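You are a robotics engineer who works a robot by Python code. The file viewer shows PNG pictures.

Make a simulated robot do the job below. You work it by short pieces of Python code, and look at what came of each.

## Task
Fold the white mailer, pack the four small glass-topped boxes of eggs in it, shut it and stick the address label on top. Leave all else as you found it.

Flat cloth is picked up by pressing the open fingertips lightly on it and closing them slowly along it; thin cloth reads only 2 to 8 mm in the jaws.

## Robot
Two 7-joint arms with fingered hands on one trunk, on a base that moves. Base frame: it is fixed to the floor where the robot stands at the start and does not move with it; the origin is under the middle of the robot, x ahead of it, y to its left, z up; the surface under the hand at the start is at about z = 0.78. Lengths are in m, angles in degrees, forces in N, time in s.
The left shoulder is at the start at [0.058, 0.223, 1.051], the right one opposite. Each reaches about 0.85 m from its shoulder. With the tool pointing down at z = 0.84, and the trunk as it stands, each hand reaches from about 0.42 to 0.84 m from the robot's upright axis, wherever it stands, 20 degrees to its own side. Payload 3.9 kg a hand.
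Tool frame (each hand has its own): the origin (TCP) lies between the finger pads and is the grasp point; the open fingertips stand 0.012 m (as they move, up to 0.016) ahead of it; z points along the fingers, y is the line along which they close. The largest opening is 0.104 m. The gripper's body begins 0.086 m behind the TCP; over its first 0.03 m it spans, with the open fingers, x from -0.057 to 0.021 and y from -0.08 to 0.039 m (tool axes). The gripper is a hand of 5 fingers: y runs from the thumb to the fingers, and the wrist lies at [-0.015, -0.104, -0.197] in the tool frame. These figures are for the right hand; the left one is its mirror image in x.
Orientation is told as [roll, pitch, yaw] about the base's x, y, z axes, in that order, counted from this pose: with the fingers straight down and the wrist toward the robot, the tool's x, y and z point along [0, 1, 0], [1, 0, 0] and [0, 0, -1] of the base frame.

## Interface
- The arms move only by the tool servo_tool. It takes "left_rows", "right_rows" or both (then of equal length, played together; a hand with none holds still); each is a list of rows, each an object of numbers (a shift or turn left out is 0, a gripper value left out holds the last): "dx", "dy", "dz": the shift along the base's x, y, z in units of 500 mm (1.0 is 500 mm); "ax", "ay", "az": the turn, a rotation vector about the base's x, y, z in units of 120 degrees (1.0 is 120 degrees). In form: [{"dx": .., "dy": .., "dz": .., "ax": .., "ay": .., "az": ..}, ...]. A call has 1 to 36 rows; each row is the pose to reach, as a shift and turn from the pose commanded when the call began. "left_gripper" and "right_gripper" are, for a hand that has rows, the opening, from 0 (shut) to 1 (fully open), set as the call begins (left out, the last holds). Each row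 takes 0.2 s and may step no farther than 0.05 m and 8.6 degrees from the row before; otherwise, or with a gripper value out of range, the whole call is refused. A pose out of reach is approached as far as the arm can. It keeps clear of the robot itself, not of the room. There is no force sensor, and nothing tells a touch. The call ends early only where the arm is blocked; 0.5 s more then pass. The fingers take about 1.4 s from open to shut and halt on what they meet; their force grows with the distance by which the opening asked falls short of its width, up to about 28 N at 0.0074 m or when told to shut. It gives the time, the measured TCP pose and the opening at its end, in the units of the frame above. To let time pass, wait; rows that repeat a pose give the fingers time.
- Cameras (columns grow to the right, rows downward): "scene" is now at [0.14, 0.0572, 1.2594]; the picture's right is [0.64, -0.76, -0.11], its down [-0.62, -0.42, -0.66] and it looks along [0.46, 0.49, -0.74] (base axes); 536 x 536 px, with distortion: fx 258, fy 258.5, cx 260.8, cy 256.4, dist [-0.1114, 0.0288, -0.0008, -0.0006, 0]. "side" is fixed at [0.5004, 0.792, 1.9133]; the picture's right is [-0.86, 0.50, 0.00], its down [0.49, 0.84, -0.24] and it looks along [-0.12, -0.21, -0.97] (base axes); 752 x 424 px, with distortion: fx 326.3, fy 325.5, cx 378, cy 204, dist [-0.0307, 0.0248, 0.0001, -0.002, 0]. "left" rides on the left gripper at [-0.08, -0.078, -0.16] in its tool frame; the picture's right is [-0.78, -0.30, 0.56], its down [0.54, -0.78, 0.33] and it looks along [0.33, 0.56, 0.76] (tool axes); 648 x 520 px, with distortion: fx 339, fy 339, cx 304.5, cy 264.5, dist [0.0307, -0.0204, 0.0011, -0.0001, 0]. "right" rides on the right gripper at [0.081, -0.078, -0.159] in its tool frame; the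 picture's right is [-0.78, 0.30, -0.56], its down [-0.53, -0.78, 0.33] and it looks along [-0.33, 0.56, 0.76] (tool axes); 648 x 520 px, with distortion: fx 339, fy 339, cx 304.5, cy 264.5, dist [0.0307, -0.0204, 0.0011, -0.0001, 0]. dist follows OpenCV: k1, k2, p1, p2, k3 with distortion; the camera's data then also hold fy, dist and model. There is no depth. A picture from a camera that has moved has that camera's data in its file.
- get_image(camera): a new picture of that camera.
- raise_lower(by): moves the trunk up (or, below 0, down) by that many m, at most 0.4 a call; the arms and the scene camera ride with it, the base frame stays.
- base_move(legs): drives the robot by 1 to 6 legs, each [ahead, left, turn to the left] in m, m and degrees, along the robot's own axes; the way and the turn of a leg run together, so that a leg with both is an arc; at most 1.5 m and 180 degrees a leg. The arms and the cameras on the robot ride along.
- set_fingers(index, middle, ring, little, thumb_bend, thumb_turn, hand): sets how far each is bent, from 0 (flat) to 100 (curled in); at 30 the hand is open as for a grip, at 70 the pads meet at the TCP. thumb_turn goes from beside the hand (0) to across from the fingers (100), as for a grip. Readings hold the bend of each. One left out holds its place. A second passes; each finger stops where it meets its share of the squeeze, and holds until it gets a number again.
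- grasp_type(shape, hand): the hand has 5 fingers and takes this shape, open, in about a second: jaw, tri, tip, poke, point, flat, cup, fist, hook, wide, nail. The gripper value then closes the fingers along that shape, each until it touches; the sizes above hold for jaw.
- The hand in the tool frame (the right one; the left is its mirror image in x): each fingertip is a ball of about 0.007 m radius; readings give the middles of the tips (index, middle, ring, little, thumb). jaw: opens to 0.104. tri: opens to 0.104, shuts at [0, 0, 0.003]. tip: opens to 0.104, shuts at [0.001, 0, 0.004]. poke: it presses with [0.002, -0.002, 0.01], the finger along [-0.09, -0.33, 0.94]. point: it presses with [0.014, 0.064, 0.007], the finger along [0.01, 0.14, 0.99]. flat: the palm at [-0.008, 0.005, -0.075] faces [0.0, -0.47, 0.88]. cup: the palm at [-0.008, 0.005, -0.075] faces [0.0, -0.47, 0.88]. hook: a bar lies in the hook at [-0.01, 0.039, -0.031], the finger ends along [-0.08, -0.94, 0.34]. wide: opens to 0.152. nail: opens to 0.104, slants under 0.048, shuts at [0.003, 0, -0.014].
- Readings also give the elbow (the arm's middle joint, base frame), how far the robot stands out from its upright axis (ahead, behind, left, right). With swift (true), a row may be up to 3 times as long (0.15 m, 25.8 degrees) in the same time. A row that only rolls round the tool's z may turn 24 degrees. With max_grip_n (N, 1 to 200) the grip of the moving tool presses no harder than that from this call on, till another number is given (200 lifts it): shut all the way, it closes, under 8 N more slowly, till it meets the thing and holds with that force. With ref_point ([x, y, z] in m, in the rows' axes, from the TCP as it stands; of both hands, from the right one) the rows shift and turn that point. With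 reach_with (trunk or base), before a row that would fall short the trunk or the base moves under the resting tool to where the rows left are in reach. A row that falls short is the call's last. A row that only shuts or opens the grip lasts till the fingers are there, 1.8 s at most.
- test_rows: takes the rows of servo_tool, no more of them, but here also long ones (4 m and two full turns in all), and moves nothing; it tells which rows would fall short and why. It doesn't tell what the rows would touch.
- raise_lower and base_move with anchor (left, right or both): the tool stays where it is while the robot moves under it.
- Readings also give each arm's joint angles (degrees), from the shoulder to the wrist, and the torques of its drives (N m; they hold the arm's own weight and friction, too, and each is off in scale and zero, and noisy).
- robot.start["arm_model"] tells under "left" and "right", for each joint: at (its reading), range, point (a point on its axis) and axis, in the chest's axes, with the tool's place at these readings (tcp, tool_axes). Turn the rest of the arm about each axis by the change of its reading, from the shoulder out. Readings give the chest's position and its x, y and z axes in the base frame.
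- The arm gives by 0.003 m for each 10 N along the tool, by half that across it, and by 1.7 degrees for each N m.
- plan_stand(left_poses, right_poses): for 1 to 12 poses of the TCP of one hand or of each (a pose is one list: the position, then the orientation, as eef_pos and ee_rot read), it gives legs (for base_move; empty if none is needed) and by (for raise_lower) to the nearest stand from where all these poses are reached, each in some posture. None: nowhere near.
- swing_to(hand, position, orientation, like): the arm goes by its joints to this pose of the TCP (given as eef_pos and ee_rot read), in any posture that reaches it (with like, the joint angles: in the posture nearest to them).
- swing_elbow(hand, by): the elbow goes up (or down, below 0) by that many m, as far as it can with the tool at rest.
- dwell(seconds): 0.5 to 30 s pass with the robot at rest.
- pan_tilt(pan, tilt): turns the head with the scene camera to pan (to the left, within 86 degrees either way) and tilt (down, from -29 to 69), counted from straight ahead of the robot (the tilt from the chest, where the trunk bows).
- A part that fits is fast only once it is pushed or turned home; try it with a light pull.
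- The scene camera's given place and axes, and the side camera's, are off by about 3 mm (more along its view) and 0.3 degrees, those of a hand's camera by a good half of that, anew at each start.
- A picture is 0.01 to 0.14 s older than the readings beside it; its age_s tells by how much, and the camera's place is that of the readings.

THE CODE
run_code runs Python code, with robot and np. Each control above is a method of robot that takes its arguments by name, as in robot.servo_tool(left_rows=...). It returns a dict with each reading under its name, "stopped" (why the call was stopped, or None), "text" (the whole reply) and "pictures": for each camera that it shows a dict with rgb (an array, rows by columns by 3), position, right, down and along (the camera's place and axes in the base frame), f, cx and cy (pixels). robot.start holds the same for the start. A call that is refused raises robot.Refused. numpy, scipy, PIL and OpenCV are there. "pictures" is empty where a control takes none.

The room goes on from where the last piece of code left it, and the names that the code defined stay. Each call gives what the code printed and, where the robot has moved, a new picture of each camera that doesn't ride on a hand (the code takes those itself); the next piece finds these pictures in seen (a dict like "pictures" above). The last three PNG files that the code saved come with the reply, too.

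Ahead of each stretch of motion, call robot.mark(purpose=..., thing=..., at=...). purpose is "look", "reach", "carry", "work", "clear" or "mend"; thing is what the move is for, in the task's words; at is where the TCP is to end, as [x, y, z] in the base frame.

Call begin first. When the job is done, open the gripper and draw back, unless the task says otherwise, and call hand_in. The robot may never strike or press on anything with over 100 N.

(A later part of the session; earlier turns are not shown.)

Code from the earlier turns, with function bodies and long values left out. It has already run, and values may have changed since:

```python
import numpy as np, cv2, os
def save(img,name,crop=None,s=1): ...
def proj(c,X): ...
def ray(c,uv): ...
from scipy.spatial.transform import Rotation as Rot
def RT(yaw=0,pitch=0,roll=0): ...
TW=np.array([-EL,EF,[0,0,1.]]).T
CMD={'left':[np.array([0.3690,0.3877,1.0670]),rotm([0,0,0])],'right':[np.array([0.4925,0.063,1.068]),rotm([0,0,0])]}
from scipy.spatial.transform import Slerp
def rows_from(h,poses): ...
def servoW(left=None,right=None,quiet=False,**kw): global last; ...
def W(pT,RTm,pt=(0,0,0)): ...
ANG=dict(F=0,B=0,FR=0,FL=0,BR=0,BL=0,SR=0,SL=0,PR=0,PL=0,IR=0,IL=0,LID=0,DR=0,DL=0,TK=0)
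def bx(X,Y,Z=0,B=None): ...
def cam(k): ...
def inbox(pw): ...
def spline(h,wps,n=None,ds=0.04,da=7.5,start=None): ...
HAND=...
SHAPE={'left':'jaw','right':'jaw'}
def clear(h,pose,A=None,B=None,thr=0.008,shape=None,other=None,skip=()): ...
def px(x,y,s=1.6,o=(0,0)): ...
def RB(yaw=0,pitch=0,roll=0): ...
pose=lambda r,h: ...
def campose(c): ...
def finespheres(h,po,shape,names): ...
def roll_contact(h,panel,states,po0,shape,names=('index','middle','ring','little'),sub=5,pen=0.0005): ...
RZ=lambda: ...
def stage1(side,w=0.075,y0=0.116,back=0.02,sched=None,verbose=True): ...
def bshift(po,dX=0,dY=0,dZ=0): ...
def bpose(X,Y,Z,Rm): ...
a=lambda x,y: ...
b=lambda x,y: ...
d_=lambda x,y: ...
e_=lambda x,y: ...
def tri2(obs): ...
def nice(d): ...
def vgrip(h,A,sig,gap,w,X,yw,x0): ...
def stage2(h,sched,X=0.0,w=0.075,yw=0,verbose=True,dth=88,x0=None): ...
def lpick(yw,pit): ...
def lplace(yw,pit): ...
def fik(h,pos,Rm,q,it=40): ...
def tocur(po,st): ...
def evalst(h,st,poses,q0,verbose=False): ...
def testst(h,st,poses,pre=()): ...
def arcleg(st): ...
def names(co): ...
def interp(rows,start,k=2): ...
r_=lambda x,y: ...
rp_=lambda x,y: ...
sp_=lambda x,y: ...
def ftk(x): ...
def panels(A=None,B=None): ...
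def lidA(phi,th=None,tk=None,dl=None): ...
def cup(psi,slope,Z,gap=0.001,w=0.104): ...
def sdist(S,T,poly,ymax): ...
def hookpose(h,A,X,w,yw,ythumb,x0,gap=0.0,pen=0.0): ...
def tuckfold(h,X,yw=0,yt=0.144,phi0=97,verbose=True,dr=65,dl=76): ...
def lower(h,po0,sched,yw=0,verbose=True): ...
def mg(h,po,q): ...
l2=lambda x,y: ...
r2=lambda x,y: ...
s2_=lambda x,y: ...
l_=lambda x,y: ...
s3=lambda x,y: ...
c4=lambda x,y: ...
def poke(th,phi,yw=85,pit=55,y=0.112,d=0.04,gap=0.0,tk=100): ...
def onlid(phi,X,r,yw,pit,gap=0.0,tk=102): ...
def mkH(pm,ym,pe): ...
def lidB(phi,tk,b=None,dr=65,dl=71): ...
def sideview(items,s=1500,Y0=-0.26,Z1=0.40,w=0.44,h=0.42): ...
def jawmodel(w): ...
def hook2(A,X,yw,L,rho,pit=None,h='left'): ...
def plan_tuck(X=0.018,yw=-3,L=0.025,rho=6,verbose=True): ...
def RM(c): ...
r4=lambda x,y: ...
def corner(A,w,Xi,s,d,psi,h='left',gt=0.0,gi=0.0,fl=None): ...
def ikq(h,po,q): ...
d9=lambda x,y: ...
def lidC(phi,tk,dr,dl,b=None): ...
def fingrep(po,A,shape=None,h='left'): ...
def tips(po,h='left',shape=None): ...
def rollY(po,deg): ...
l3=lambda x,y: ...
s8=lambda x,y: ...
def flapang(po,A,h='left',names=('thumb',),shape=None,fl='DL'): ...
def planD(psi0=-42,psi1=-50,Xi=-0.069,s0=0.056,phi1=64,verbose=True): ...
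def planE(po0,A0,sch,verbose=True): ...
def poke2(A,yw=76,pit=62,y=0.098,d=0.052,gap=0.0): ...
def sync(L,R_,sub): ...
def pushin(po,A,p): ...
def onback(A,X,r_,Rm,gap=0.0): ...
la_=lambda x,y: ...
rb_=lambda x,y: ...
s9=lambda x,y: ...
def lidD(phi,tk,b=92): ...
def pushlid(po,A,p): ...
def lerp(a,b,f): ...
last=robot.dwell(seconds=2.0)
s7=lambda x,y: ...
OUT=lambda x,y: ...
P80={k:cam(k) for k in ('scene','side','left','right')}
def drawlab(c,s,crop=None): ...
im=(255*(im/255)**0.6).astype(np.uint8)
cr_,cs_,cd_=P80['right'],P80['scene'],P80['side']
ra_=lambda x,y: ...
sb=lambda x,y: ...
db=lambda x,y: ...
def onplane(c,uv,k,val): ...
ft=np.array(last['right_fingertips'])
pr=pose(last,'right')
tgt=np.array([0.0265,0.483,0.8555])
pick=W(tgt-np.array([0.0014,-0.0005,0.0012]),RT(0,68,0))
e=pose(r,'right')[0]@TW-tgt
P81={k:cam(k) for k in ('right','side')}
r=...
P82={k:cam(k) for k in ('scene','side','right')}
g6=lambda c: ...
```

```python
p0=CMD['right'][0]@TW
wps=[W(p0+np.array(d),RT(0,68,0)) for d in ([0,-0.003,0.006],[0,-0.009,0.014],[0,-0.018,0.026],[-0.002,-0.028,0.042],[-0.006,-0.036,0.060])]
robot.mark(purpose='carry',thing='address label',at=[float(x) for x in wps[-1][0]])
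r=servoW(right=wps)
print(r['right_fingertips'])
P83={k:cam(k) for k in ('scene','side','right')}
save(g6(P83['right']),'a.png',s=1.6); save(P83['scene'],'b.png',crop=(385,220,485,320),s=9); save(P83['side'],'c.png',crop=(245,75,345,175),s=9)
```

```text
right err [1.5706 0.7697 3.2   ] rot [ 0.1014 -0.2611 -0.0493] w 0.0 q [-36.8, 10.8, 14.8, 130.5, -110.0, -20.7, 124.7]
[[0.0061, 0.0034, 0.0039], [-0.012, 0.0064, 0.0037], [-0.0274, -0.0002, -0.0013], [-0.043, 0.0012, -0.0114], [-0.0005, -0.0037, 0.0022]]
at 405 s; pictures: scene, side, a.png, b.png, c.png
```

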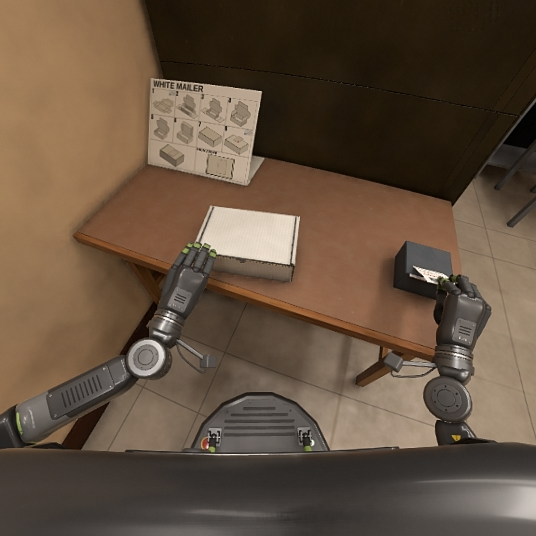

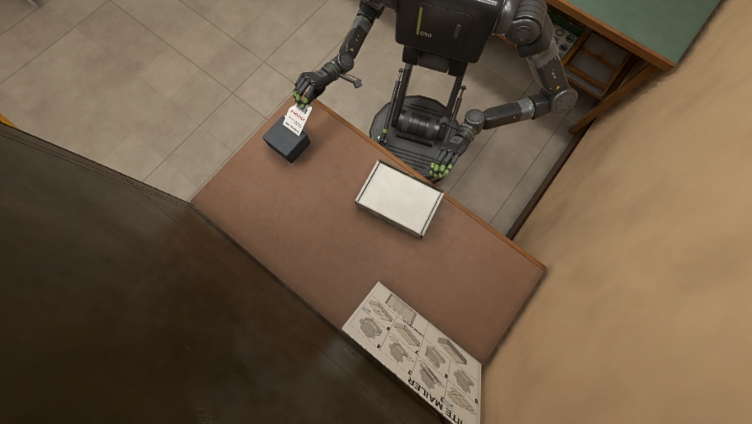

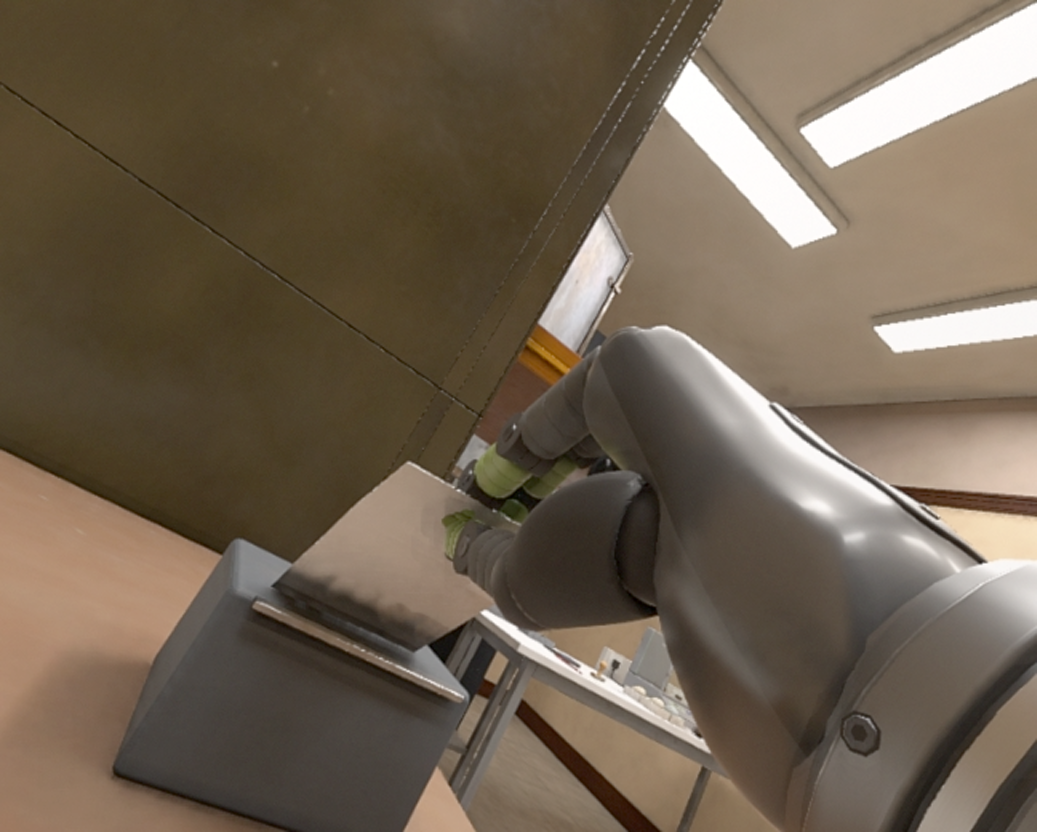

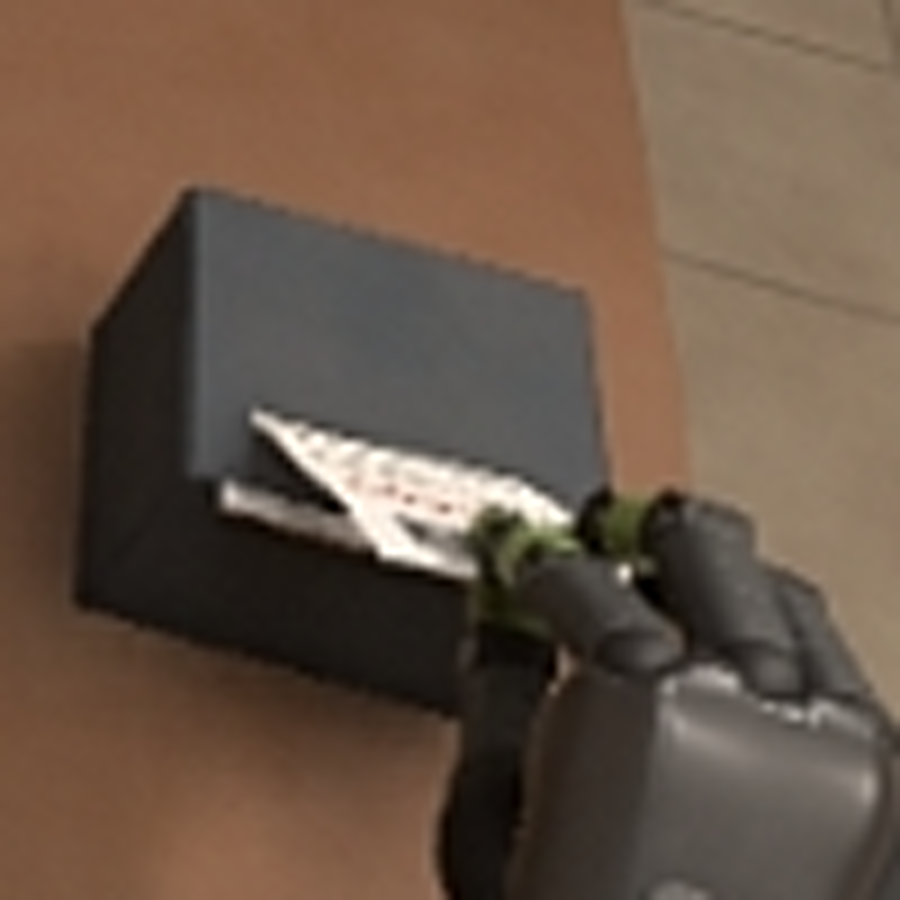

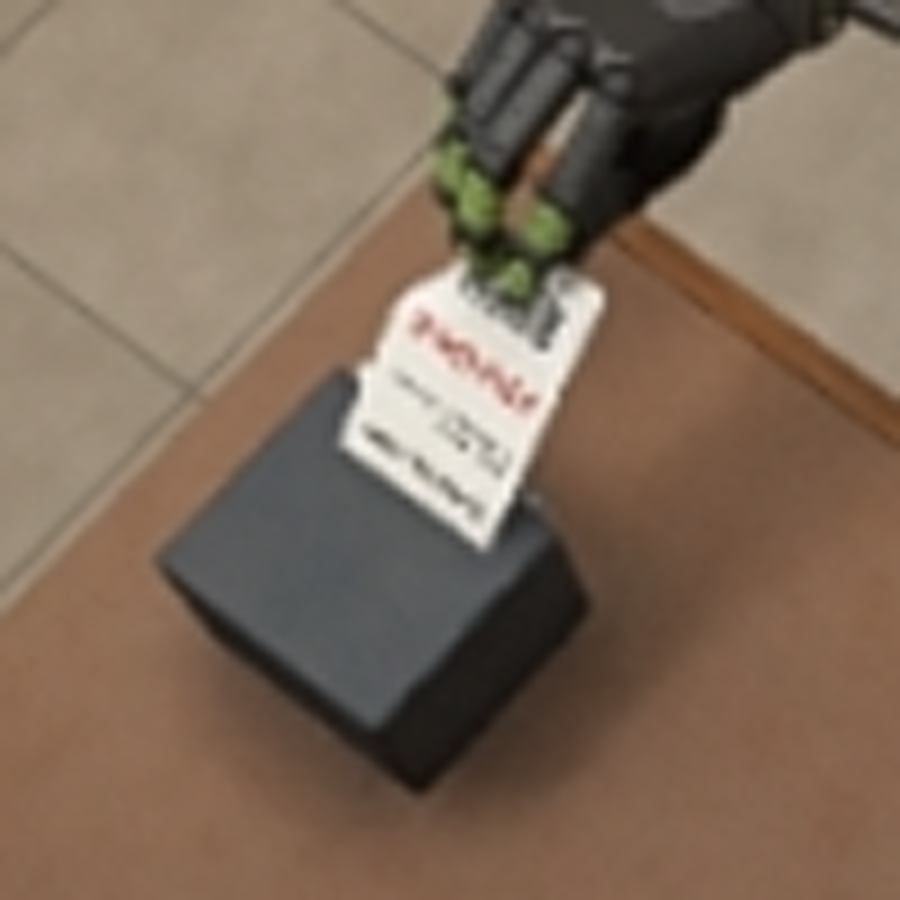

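```python
cr_,cs_,cd_=P83['right'],P83['scene'],P83['side']; sb=lambda x,y:px(x,y,9,(385,220)); db=lambda x,y:px(x,y,9,(245,75))
NL,e1=tri2([(cr_,l_(409,462)),(cs_,sb(383,556)),(cd_,db(603,290))])
FL,e2=tri2([(cr_,l_(272,587)),(cs_,sb(250,410)),(cd_,db(487,550))])
FR,e3=tri2([(cr_,l_(413,651)),(cd_,db(338,442))])
print(NL,e1,FL,e2,FR,e3); pr=pose(last,'right'); print(pr[0]@TW,np.linalg.norm(FL-NL),np.linalg.norm(FL-FR))
save(g6(cr_),'a.png',crop=(140,260,360,450),s=5)
```

```text
[-0.015   0.4369  0.923 ] [ 0.   0.   0.2 -0.2  0.5  0.2] [-0.014   0.5299  0.8551] [-0.2 -0.1  0.4  0.2 -0.4 -0.3] [0.0614 0.5317 0.8562] [-0.   0.  -0.  -0.1]
[0.0207 0.4483 0.9175] 0.11521486188847326 0.07542839289001921
at 405 s; pictures: a.png
```

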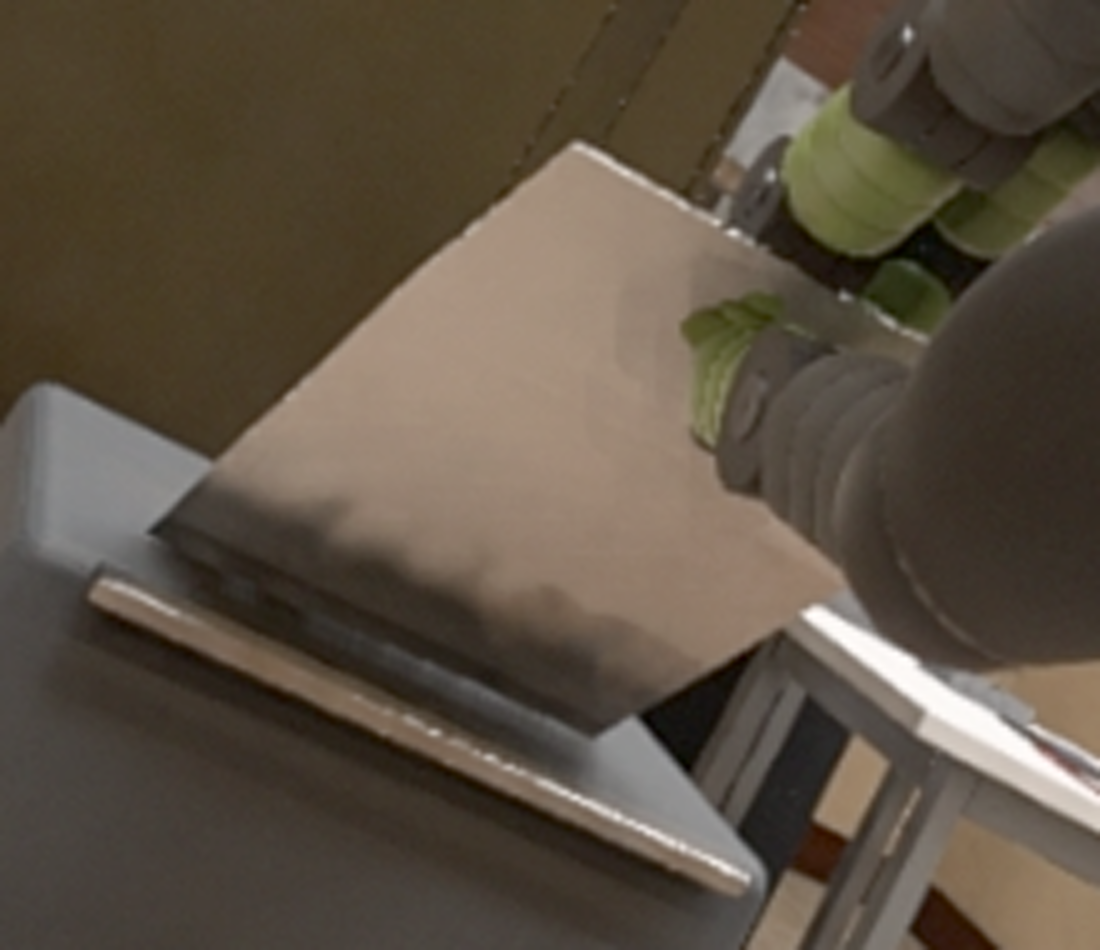

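```python
NR=NL+(FR-FL)
def drawpoly(c,Q,s,crop,g=1.0):
    img=cv2.resize((255*(c['rgb']/255.)**g).astype(np.uint8),None,fx=s,fy=s,interpolation=cv2.INTER_CUBIC); Q=np.array(Q)
    for a,b in zip(Q,np.roll(Q,-1,0)):
        q_=(proj(c,np.linspace(a,b,8)@TW.T)+0.5)*s-0.5; cv2.polylines(img,[np.round(q_).astype(np.int32)],False,(255,0,0),1,cv2.LINE_AA)
    return img[int(crop[1]*s):int(crop[3]*s),int(crop[0]*s):int(crop[2]*s)]
save(drawpoly(cd_,[NL,FL,FR,NR],12,(265,80,335,150)),'a.png'); save(drawpoly(cr_,[NL,FL,FR,NR],4,(140,260,380,450),0.65),'b.png'); save(drawpoly(cs_,[NL,FL,FR,NR],12,(400,245,480,305)),'c.png')
```

```text
at 405 s; pictures: a.png, b.png, c.png
```

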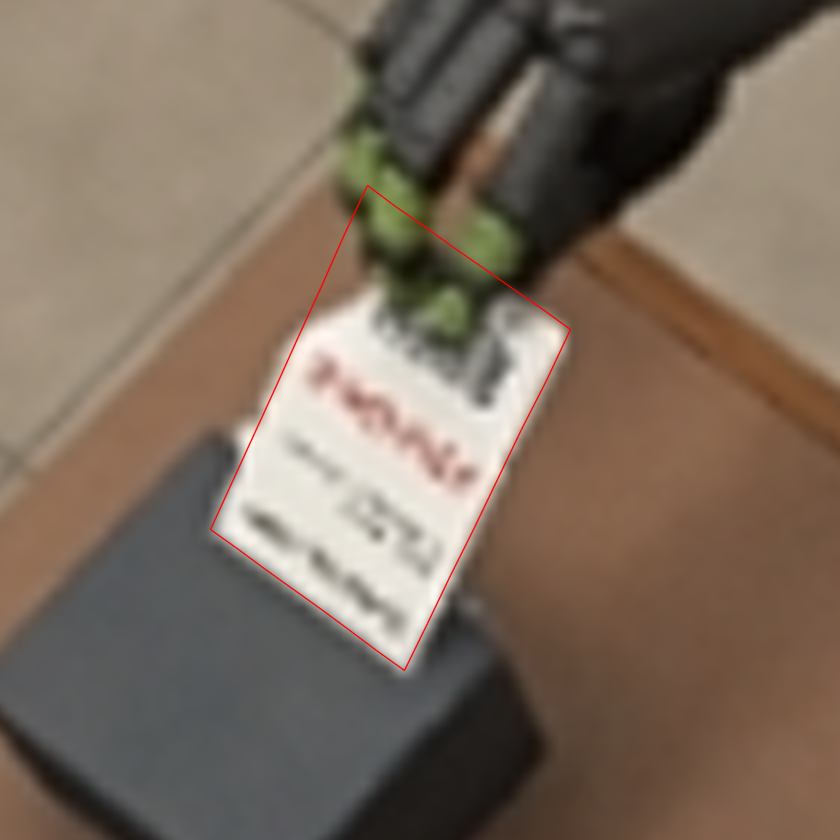

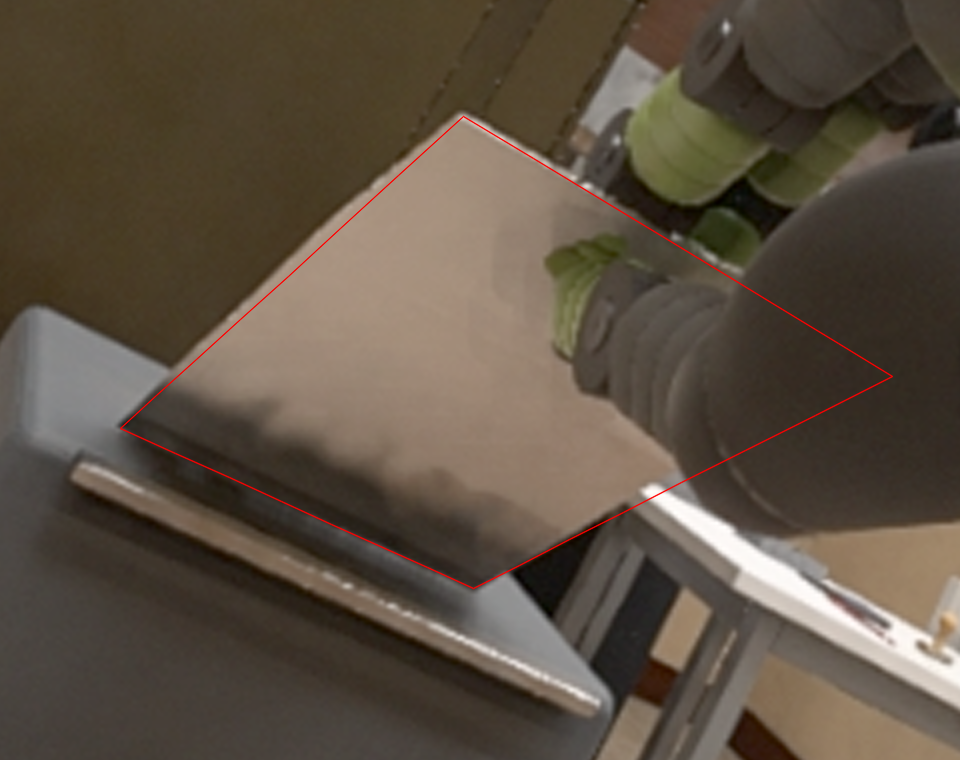

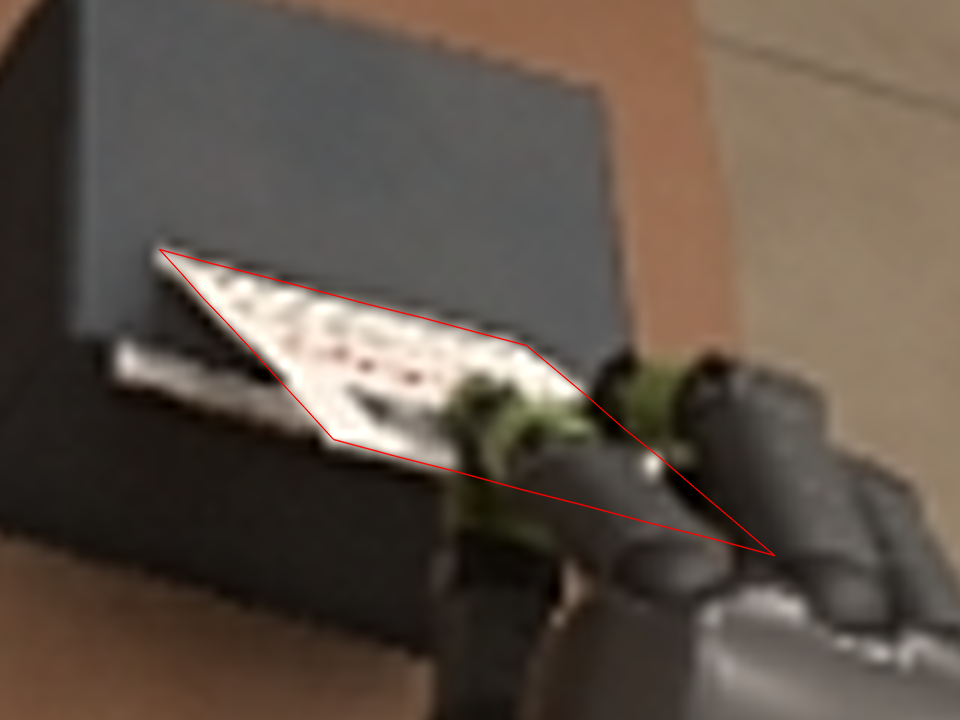

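```python
lidz=lambda Y:0.0738+(Y+0.0006)*0.0455
hov=bpose(0.015,-0.026,0.163,RB(0,68,0))
p0=CMD['right'][0]@TW
wr=[W(p0+np.array([-0.02,-0.006,0.030]),RT(1,68,0)),W([-0.17,0.44,0.962],RT(6,68,0)),W(bx(0.06,-0.028,0.172),RB(0,68,0)),hov]
rr=spline('right',wr,ds=0.036)
RLp=RB(-72,40,0)
lw=bpose(-0.045,0.040,0.128,RLp)
s_=Slerp([0,1],Rot.from_matrix([TW.T@CMD['left'][1],RLp]))
wl=[bpose(-0.095,-0.125,0.135,s_(0.2).as_matrix()),bpose(-0.09,-0.04,0.155,s_(0.65).as_matrix()),lw]
ll=spline('left',wl,n=len(rr)-2,ds=0.04); print(len(rr),len(ll))
ll+=[ll[-1]]*(len(rr)-len(ll))
for i,(a,b) in enumerate(zip(ll,rr)):
    c1=nice(clear('left',a,ANG,shape=jawmodel(max(0.008,0.071-0.013*i)) if i<5 else 'jaw008',thr=0.015,other=b)); c2=nice(clear('right',b,ANG,thr=0.015))
    if c1 or c2: print(i,c1,c2)
pin=W(bx(0.012,0.042,lidz(0.042)+0.008),RLp,HAND['jaw008']['thumb'][0,:3]*[-1,1,1])
lay=bpose(0.015,-0.033,0.119,RB(0,68,0))
print(nice(clear('left',pin,ANG,shape='jaw008',thr=0.012,other=lay)),nice(clear('right',lay,ANG,thr=0.03,shape=jawmodel(0.031))))
t=robot.test_rows(left_rows=rows_from('left',ll+[lerp(lw,pin,0.5),pin]),right_rows=rows_from('right',rr+[lerp(hov,lay,0.5),lay])); print(t['text'][:300])
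```

```text
13 11
{'thumb-LID': 0} {'thumb-F': 13, 'thumb-LID': 14, 'thumb-TK': 18}
every row is in reach
left fingertips at the last pose, as now bent (base frame): [[0.365, 0.559, 0.9], [0.375, 0.573, 0.9], [0.384, 0.586, 0.903], [0.387, 0.603, 0.915], [0.315, 0.608, 0.843]]
right fingertips at the last pose, as now bent (base frame): [[0.274, 0.557, 0.903], [0.285, 0.542, 0.905]
at 405 s; pictures: scene, side
```

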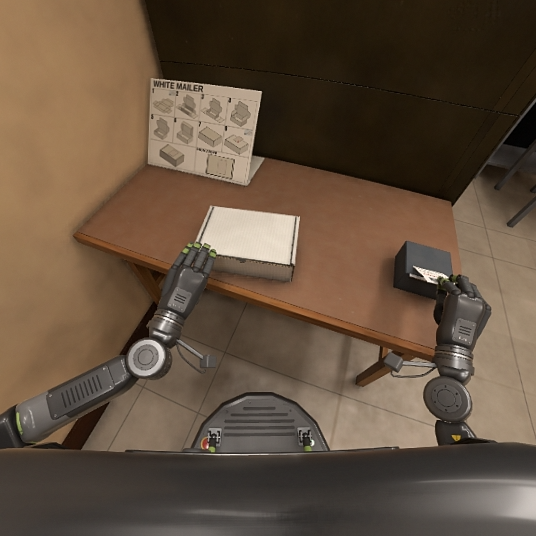

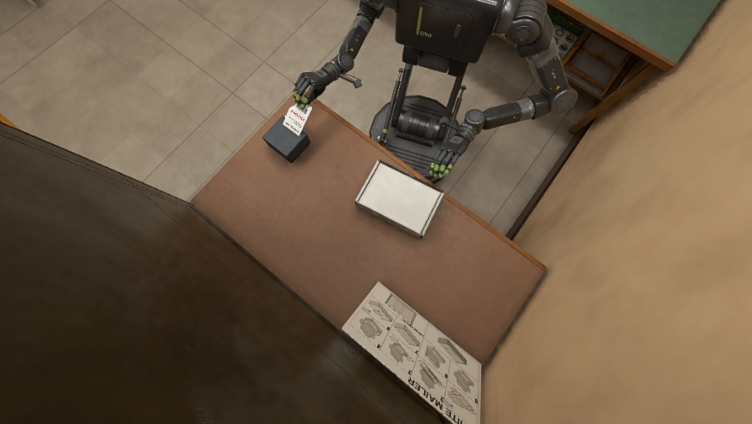

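```python
hov=bpose(0.015,-0.026,0.175,RB(0,68,0))
wr=[W(p0+np.array([-0.02,-0.005,0.032]),RT(1,68,0)),W([-0.17,0.442,0.975],RT(6,68,0)),W(bx(0.06,-0.028,0.186),RB(0,68,0)),hov]
rr=spline('right',wr,ds=0.036)
lw=bpose(-0.062,0.040,0.125,RLp)
wl=[bpose(-0.098,-0.125,0.135,s_(0.2).as_matrix()),bpose(-0.098,-0.04,0.152,s_(0.65).as_matrix()),lw]
ll=spline('left',wl,n=len(rr)-2,ds=0.04); ll+=[ll[-1]]*(len(rr)-len(ll))
robot.mark(purpose='carry',thing='address label',at=[float(x) for x in hov[0]])
r=servoW(left=ll,right=rr,left_gripper=0.077); SHAPE['left']='jaw008'
print(r['right_fingertips'],r['left_fingertips'])
P84={k:cam(k) for k in ('scene','side','left','right')}
save(g6(P84['right']),'a.png',s=1.6); save(P84['left'],'b.png',s=1.6); save(np.hstack([cv2.resize(P84['scene']['rgb'][170:300,190:320],None,fx=6,fy=6,interpolation=cv2.INTER_CUBIC),cv2.resize(P84['side']['rgb'][130:260,335:465],None,fx=6,fy=6,interpolation=cv2.INTER_CUBIC)]),'c.png')
```

```text
left err [0.9558 1.528  2.    ] rot [-0.1891 -0.4475 -0.0459] w 0.0093 q [64.7, 29.0, -61.9, 52.8, 140.7, -63.0, -88.4]
right err [ 2.6753  0.1221 -2.    ] rot [ 0.2397 -0.1806  0.2198] w 0.0 q [19.1, -0.7, -52.7, 100.3, -84.0, -62.6, 74.6]
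[[0.0048, 0.0041, 0.0043], [-0.0116, 0.0065, 0.0031], [-0.0274, -0.0002, -0.0013], [-0.043, 0.0012, -0.0114], [-0.0005, -0.0037, 0.0022]] [[-0.0062, 0.0111, 0.0043], [0.0107, 0.0107, 0.0043], [0.0269, 0.0119, 0.0012], [0.0419, 0.0137, -0.0124], [0.0, -0.0125, 0.0026]]
at 409 s; pictures: scene, side, a.png, b.png, c.png
```

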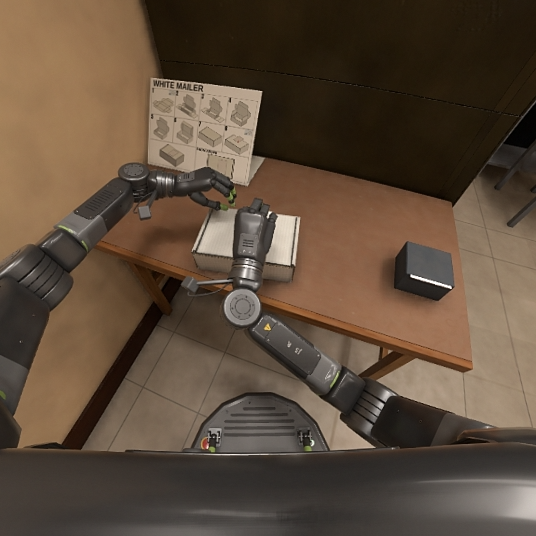

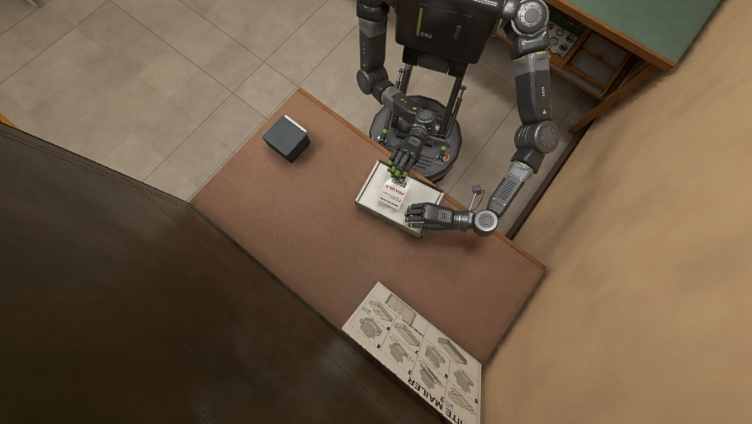

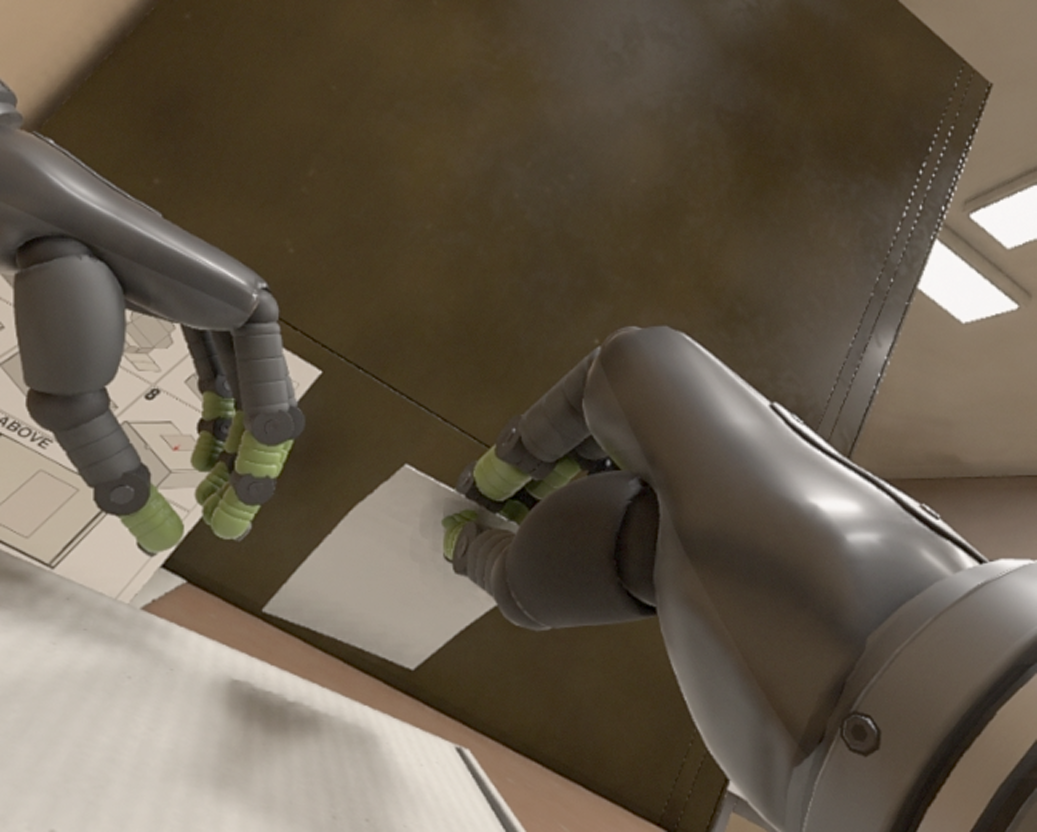

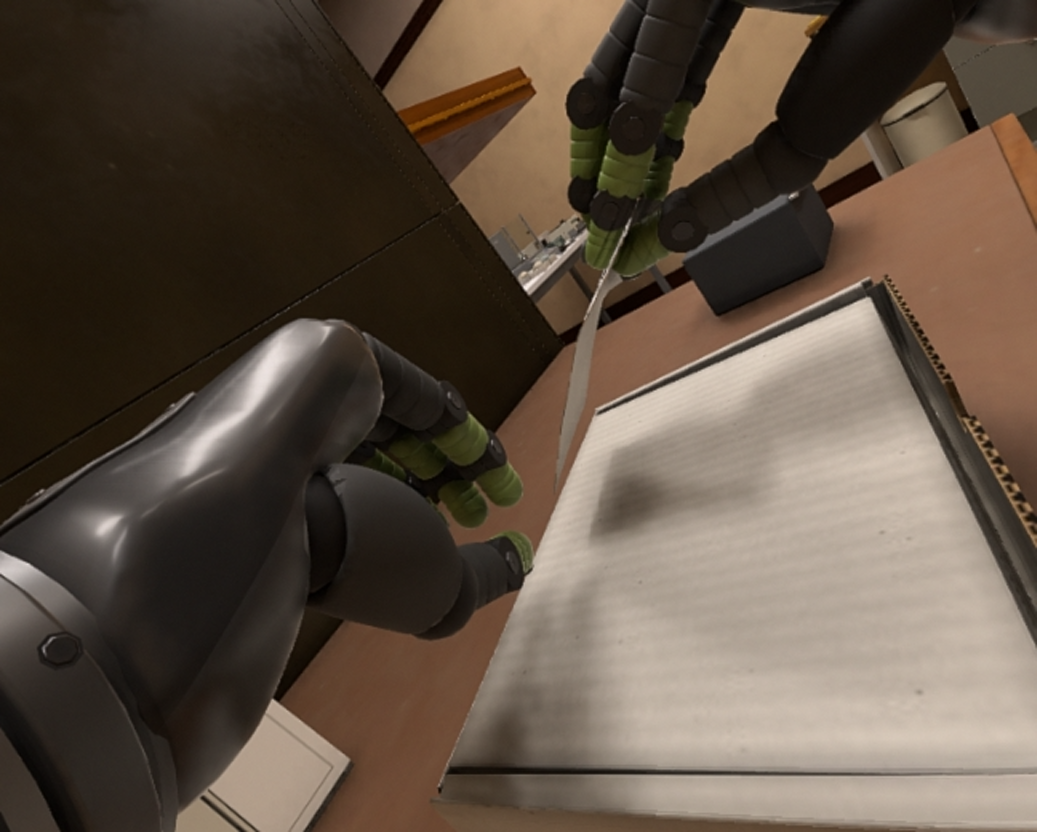

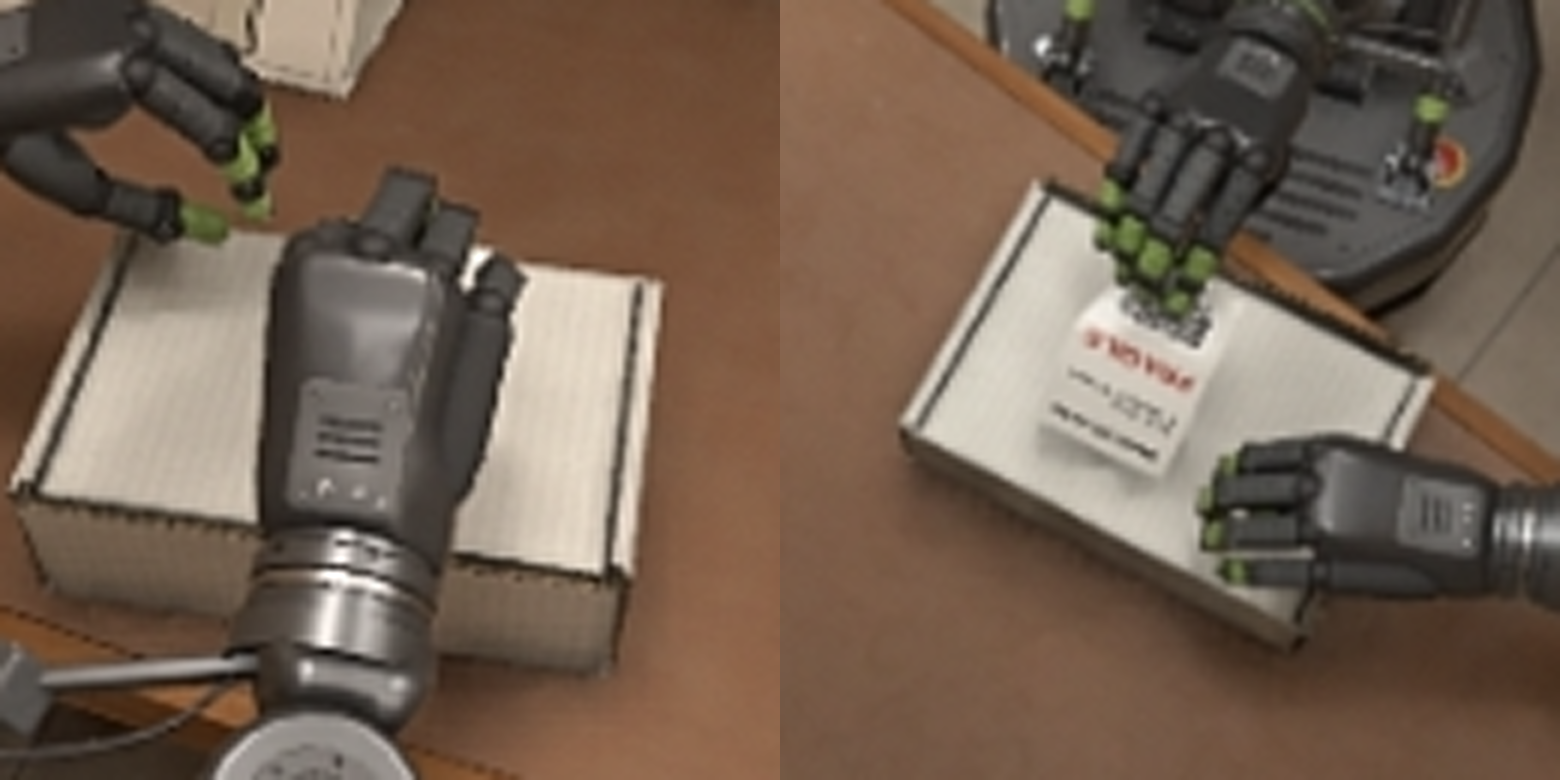

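```python
cr_,cl_,cd_=P84['right'],P84['left'],P84['side']; d6=lambda x,y:px(x-780,y,6,(335,130))
FL,e2=tri2([(cr_,l_(262,609)),(cl_,l_(556,493)),(cd_,d6(1158,475))])
FR,e3=tri2([(cr_,l_(412,669)),(cd_,d6(1037,420))])
NL,e1=tri2([(cr_,l_(406,465)),(cl_,l_(641,197))])
for n_,p_,e_ in (('FL',FL,e2),('FR',FR,e3),('NL',NL,e1)): print(n_,np.round(inbox(TW@p_),4),e_)
print('tcp',np.round(inbox(pose(last,'right')[0]),4))
save(g6(cl_),'a.png',crop=(320,90,470,320),s=5); save(cd_,'b.png',crop=(365,160,425,220),s=14)
```

```text
FL [-0.0176  0.0449  0.1042] [ 0.4  0.1 -0.1  0.4  1.  -0.5]
FR [0.0583 0.0506 0.1066] [-0.1 -0.  -0.4 -0.5]
NL [-0.0202 -0.047   0.1809] [ 5.6 -6.7  3.8  7.5]
tcp [ 0.0177 -0.0264  0.173 ]
at 409 s; pictures: a.png, b.png
```

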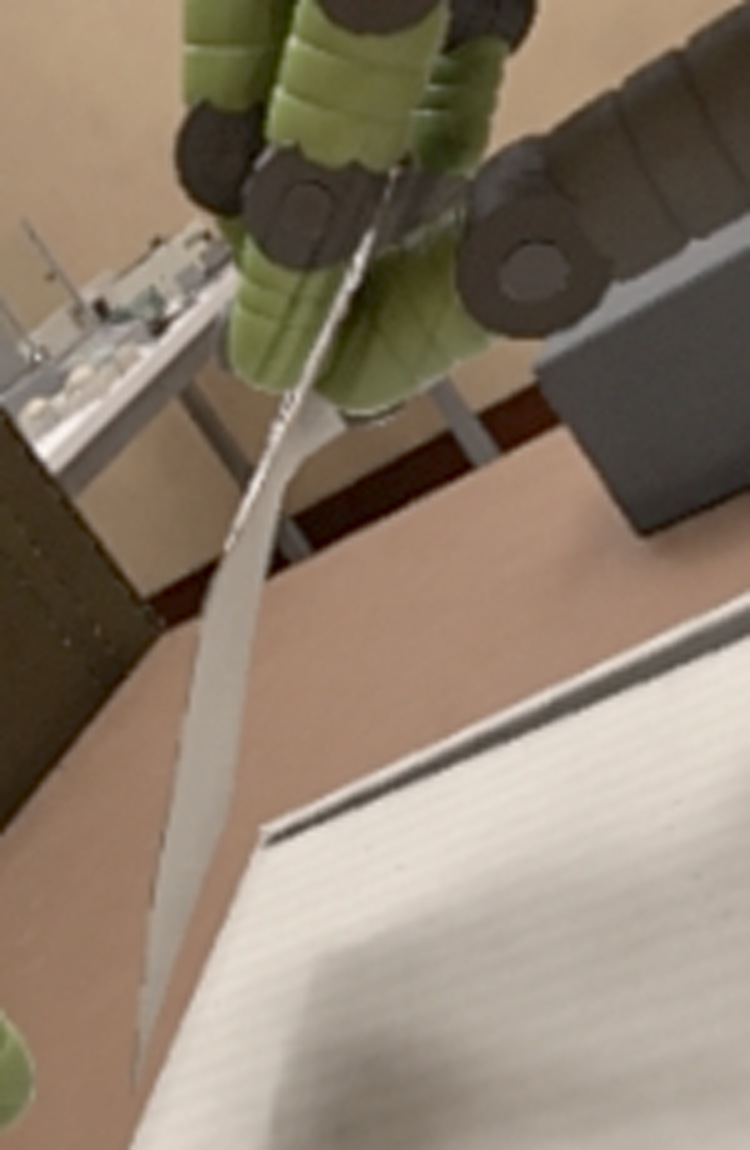

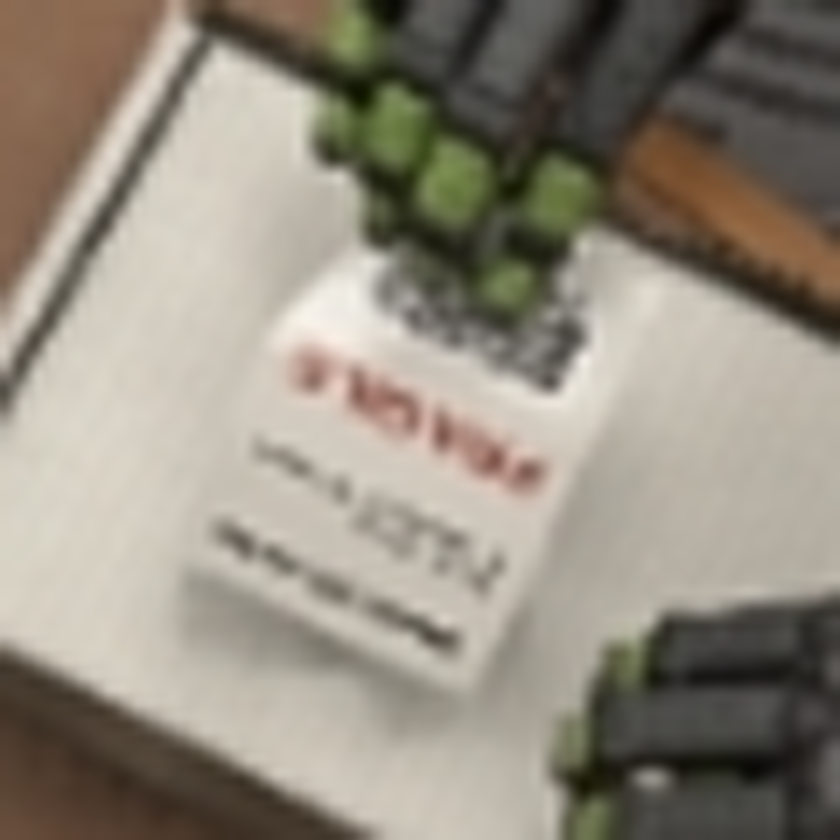

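```python
Rl=RB(-1.5,68,0)
touch=bpose(0.0125,-0.018,0.145,Rl); mid=bpose(0.0125,-0.028,0.129,Rl); lay=bpose(0.0125,-0.035,0.1145,Rl)
tbL=HAND['jaw008']['thumb'][0,:3]*[-1,1,1]
pinp=lambda X,Y,h:W(bx(X,Y,lidz(Y)+0.008+h),RLp,tbL)
_,rr=sync([CMD['right'],touch,mid,lay],[CMD['right'],touch,mid,lay],[3,2,2])
ll=[CMD['left']]*3+spline('left',[pinp(-0.01,0.044,0.028),pinp(0.014,0.044,0.014)],n=4)+[pinp(0.016,0.044,0.005),pinp(0.016,0.044,0.0),pinp(0.016,0.044,-0.0035)]
print(len(rr),len(ll))
robot.mark(purpose='carry',thing='address label',at=[float(x) for x in lay[0]])
r=servoW(left=ll,right=rr)
print(r['right_fingertips'],r['left_fingertips'])
P85={k:cam(k) for k in ('scene','side','left','right')}
save(g6(P85['right']),'a.png',s=1.6); save(P85['left'],'b.png',s=1.6); save(P85['side'],'c.png',crop=(345,150,455,245),s=9)
```

```text
7 10
left err [-0.1772  0.8469  3.9103] rot [-0.1891 -0.4475 -0.0459] w 0.0095 q [62.0, 21.1, -63.7, 53.0, 138.3, -54.5, -89.1]
right err [ 0.3136  0.9899 -0.5   ] rot [ 0.17   -0.3875  0.3563] w 0.0 q [17.1, -0.9, -55.3, 90.9, -91.1, -66.1, 85.6]
[[0.006, 0.0032, 0.0034], [-0.0098, 0.0057, 0.0037], [-0.0274, -0.0002, -0.0013], [-0.043, 0.0012, -0.0114], [0.0001, -0.0041, 0.0022]] [[-0.0062, 0.0111, 0.0043], [0.0107, 0.0107, 0.0043], [0.0269, 0.0119, 0.0012], [0.0419, 0.0137, -0.0124], [-0.0011, -0.0096, 0.0018]]
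at 411 s; pictures: scene, side, a.png, b.png, c.png
```

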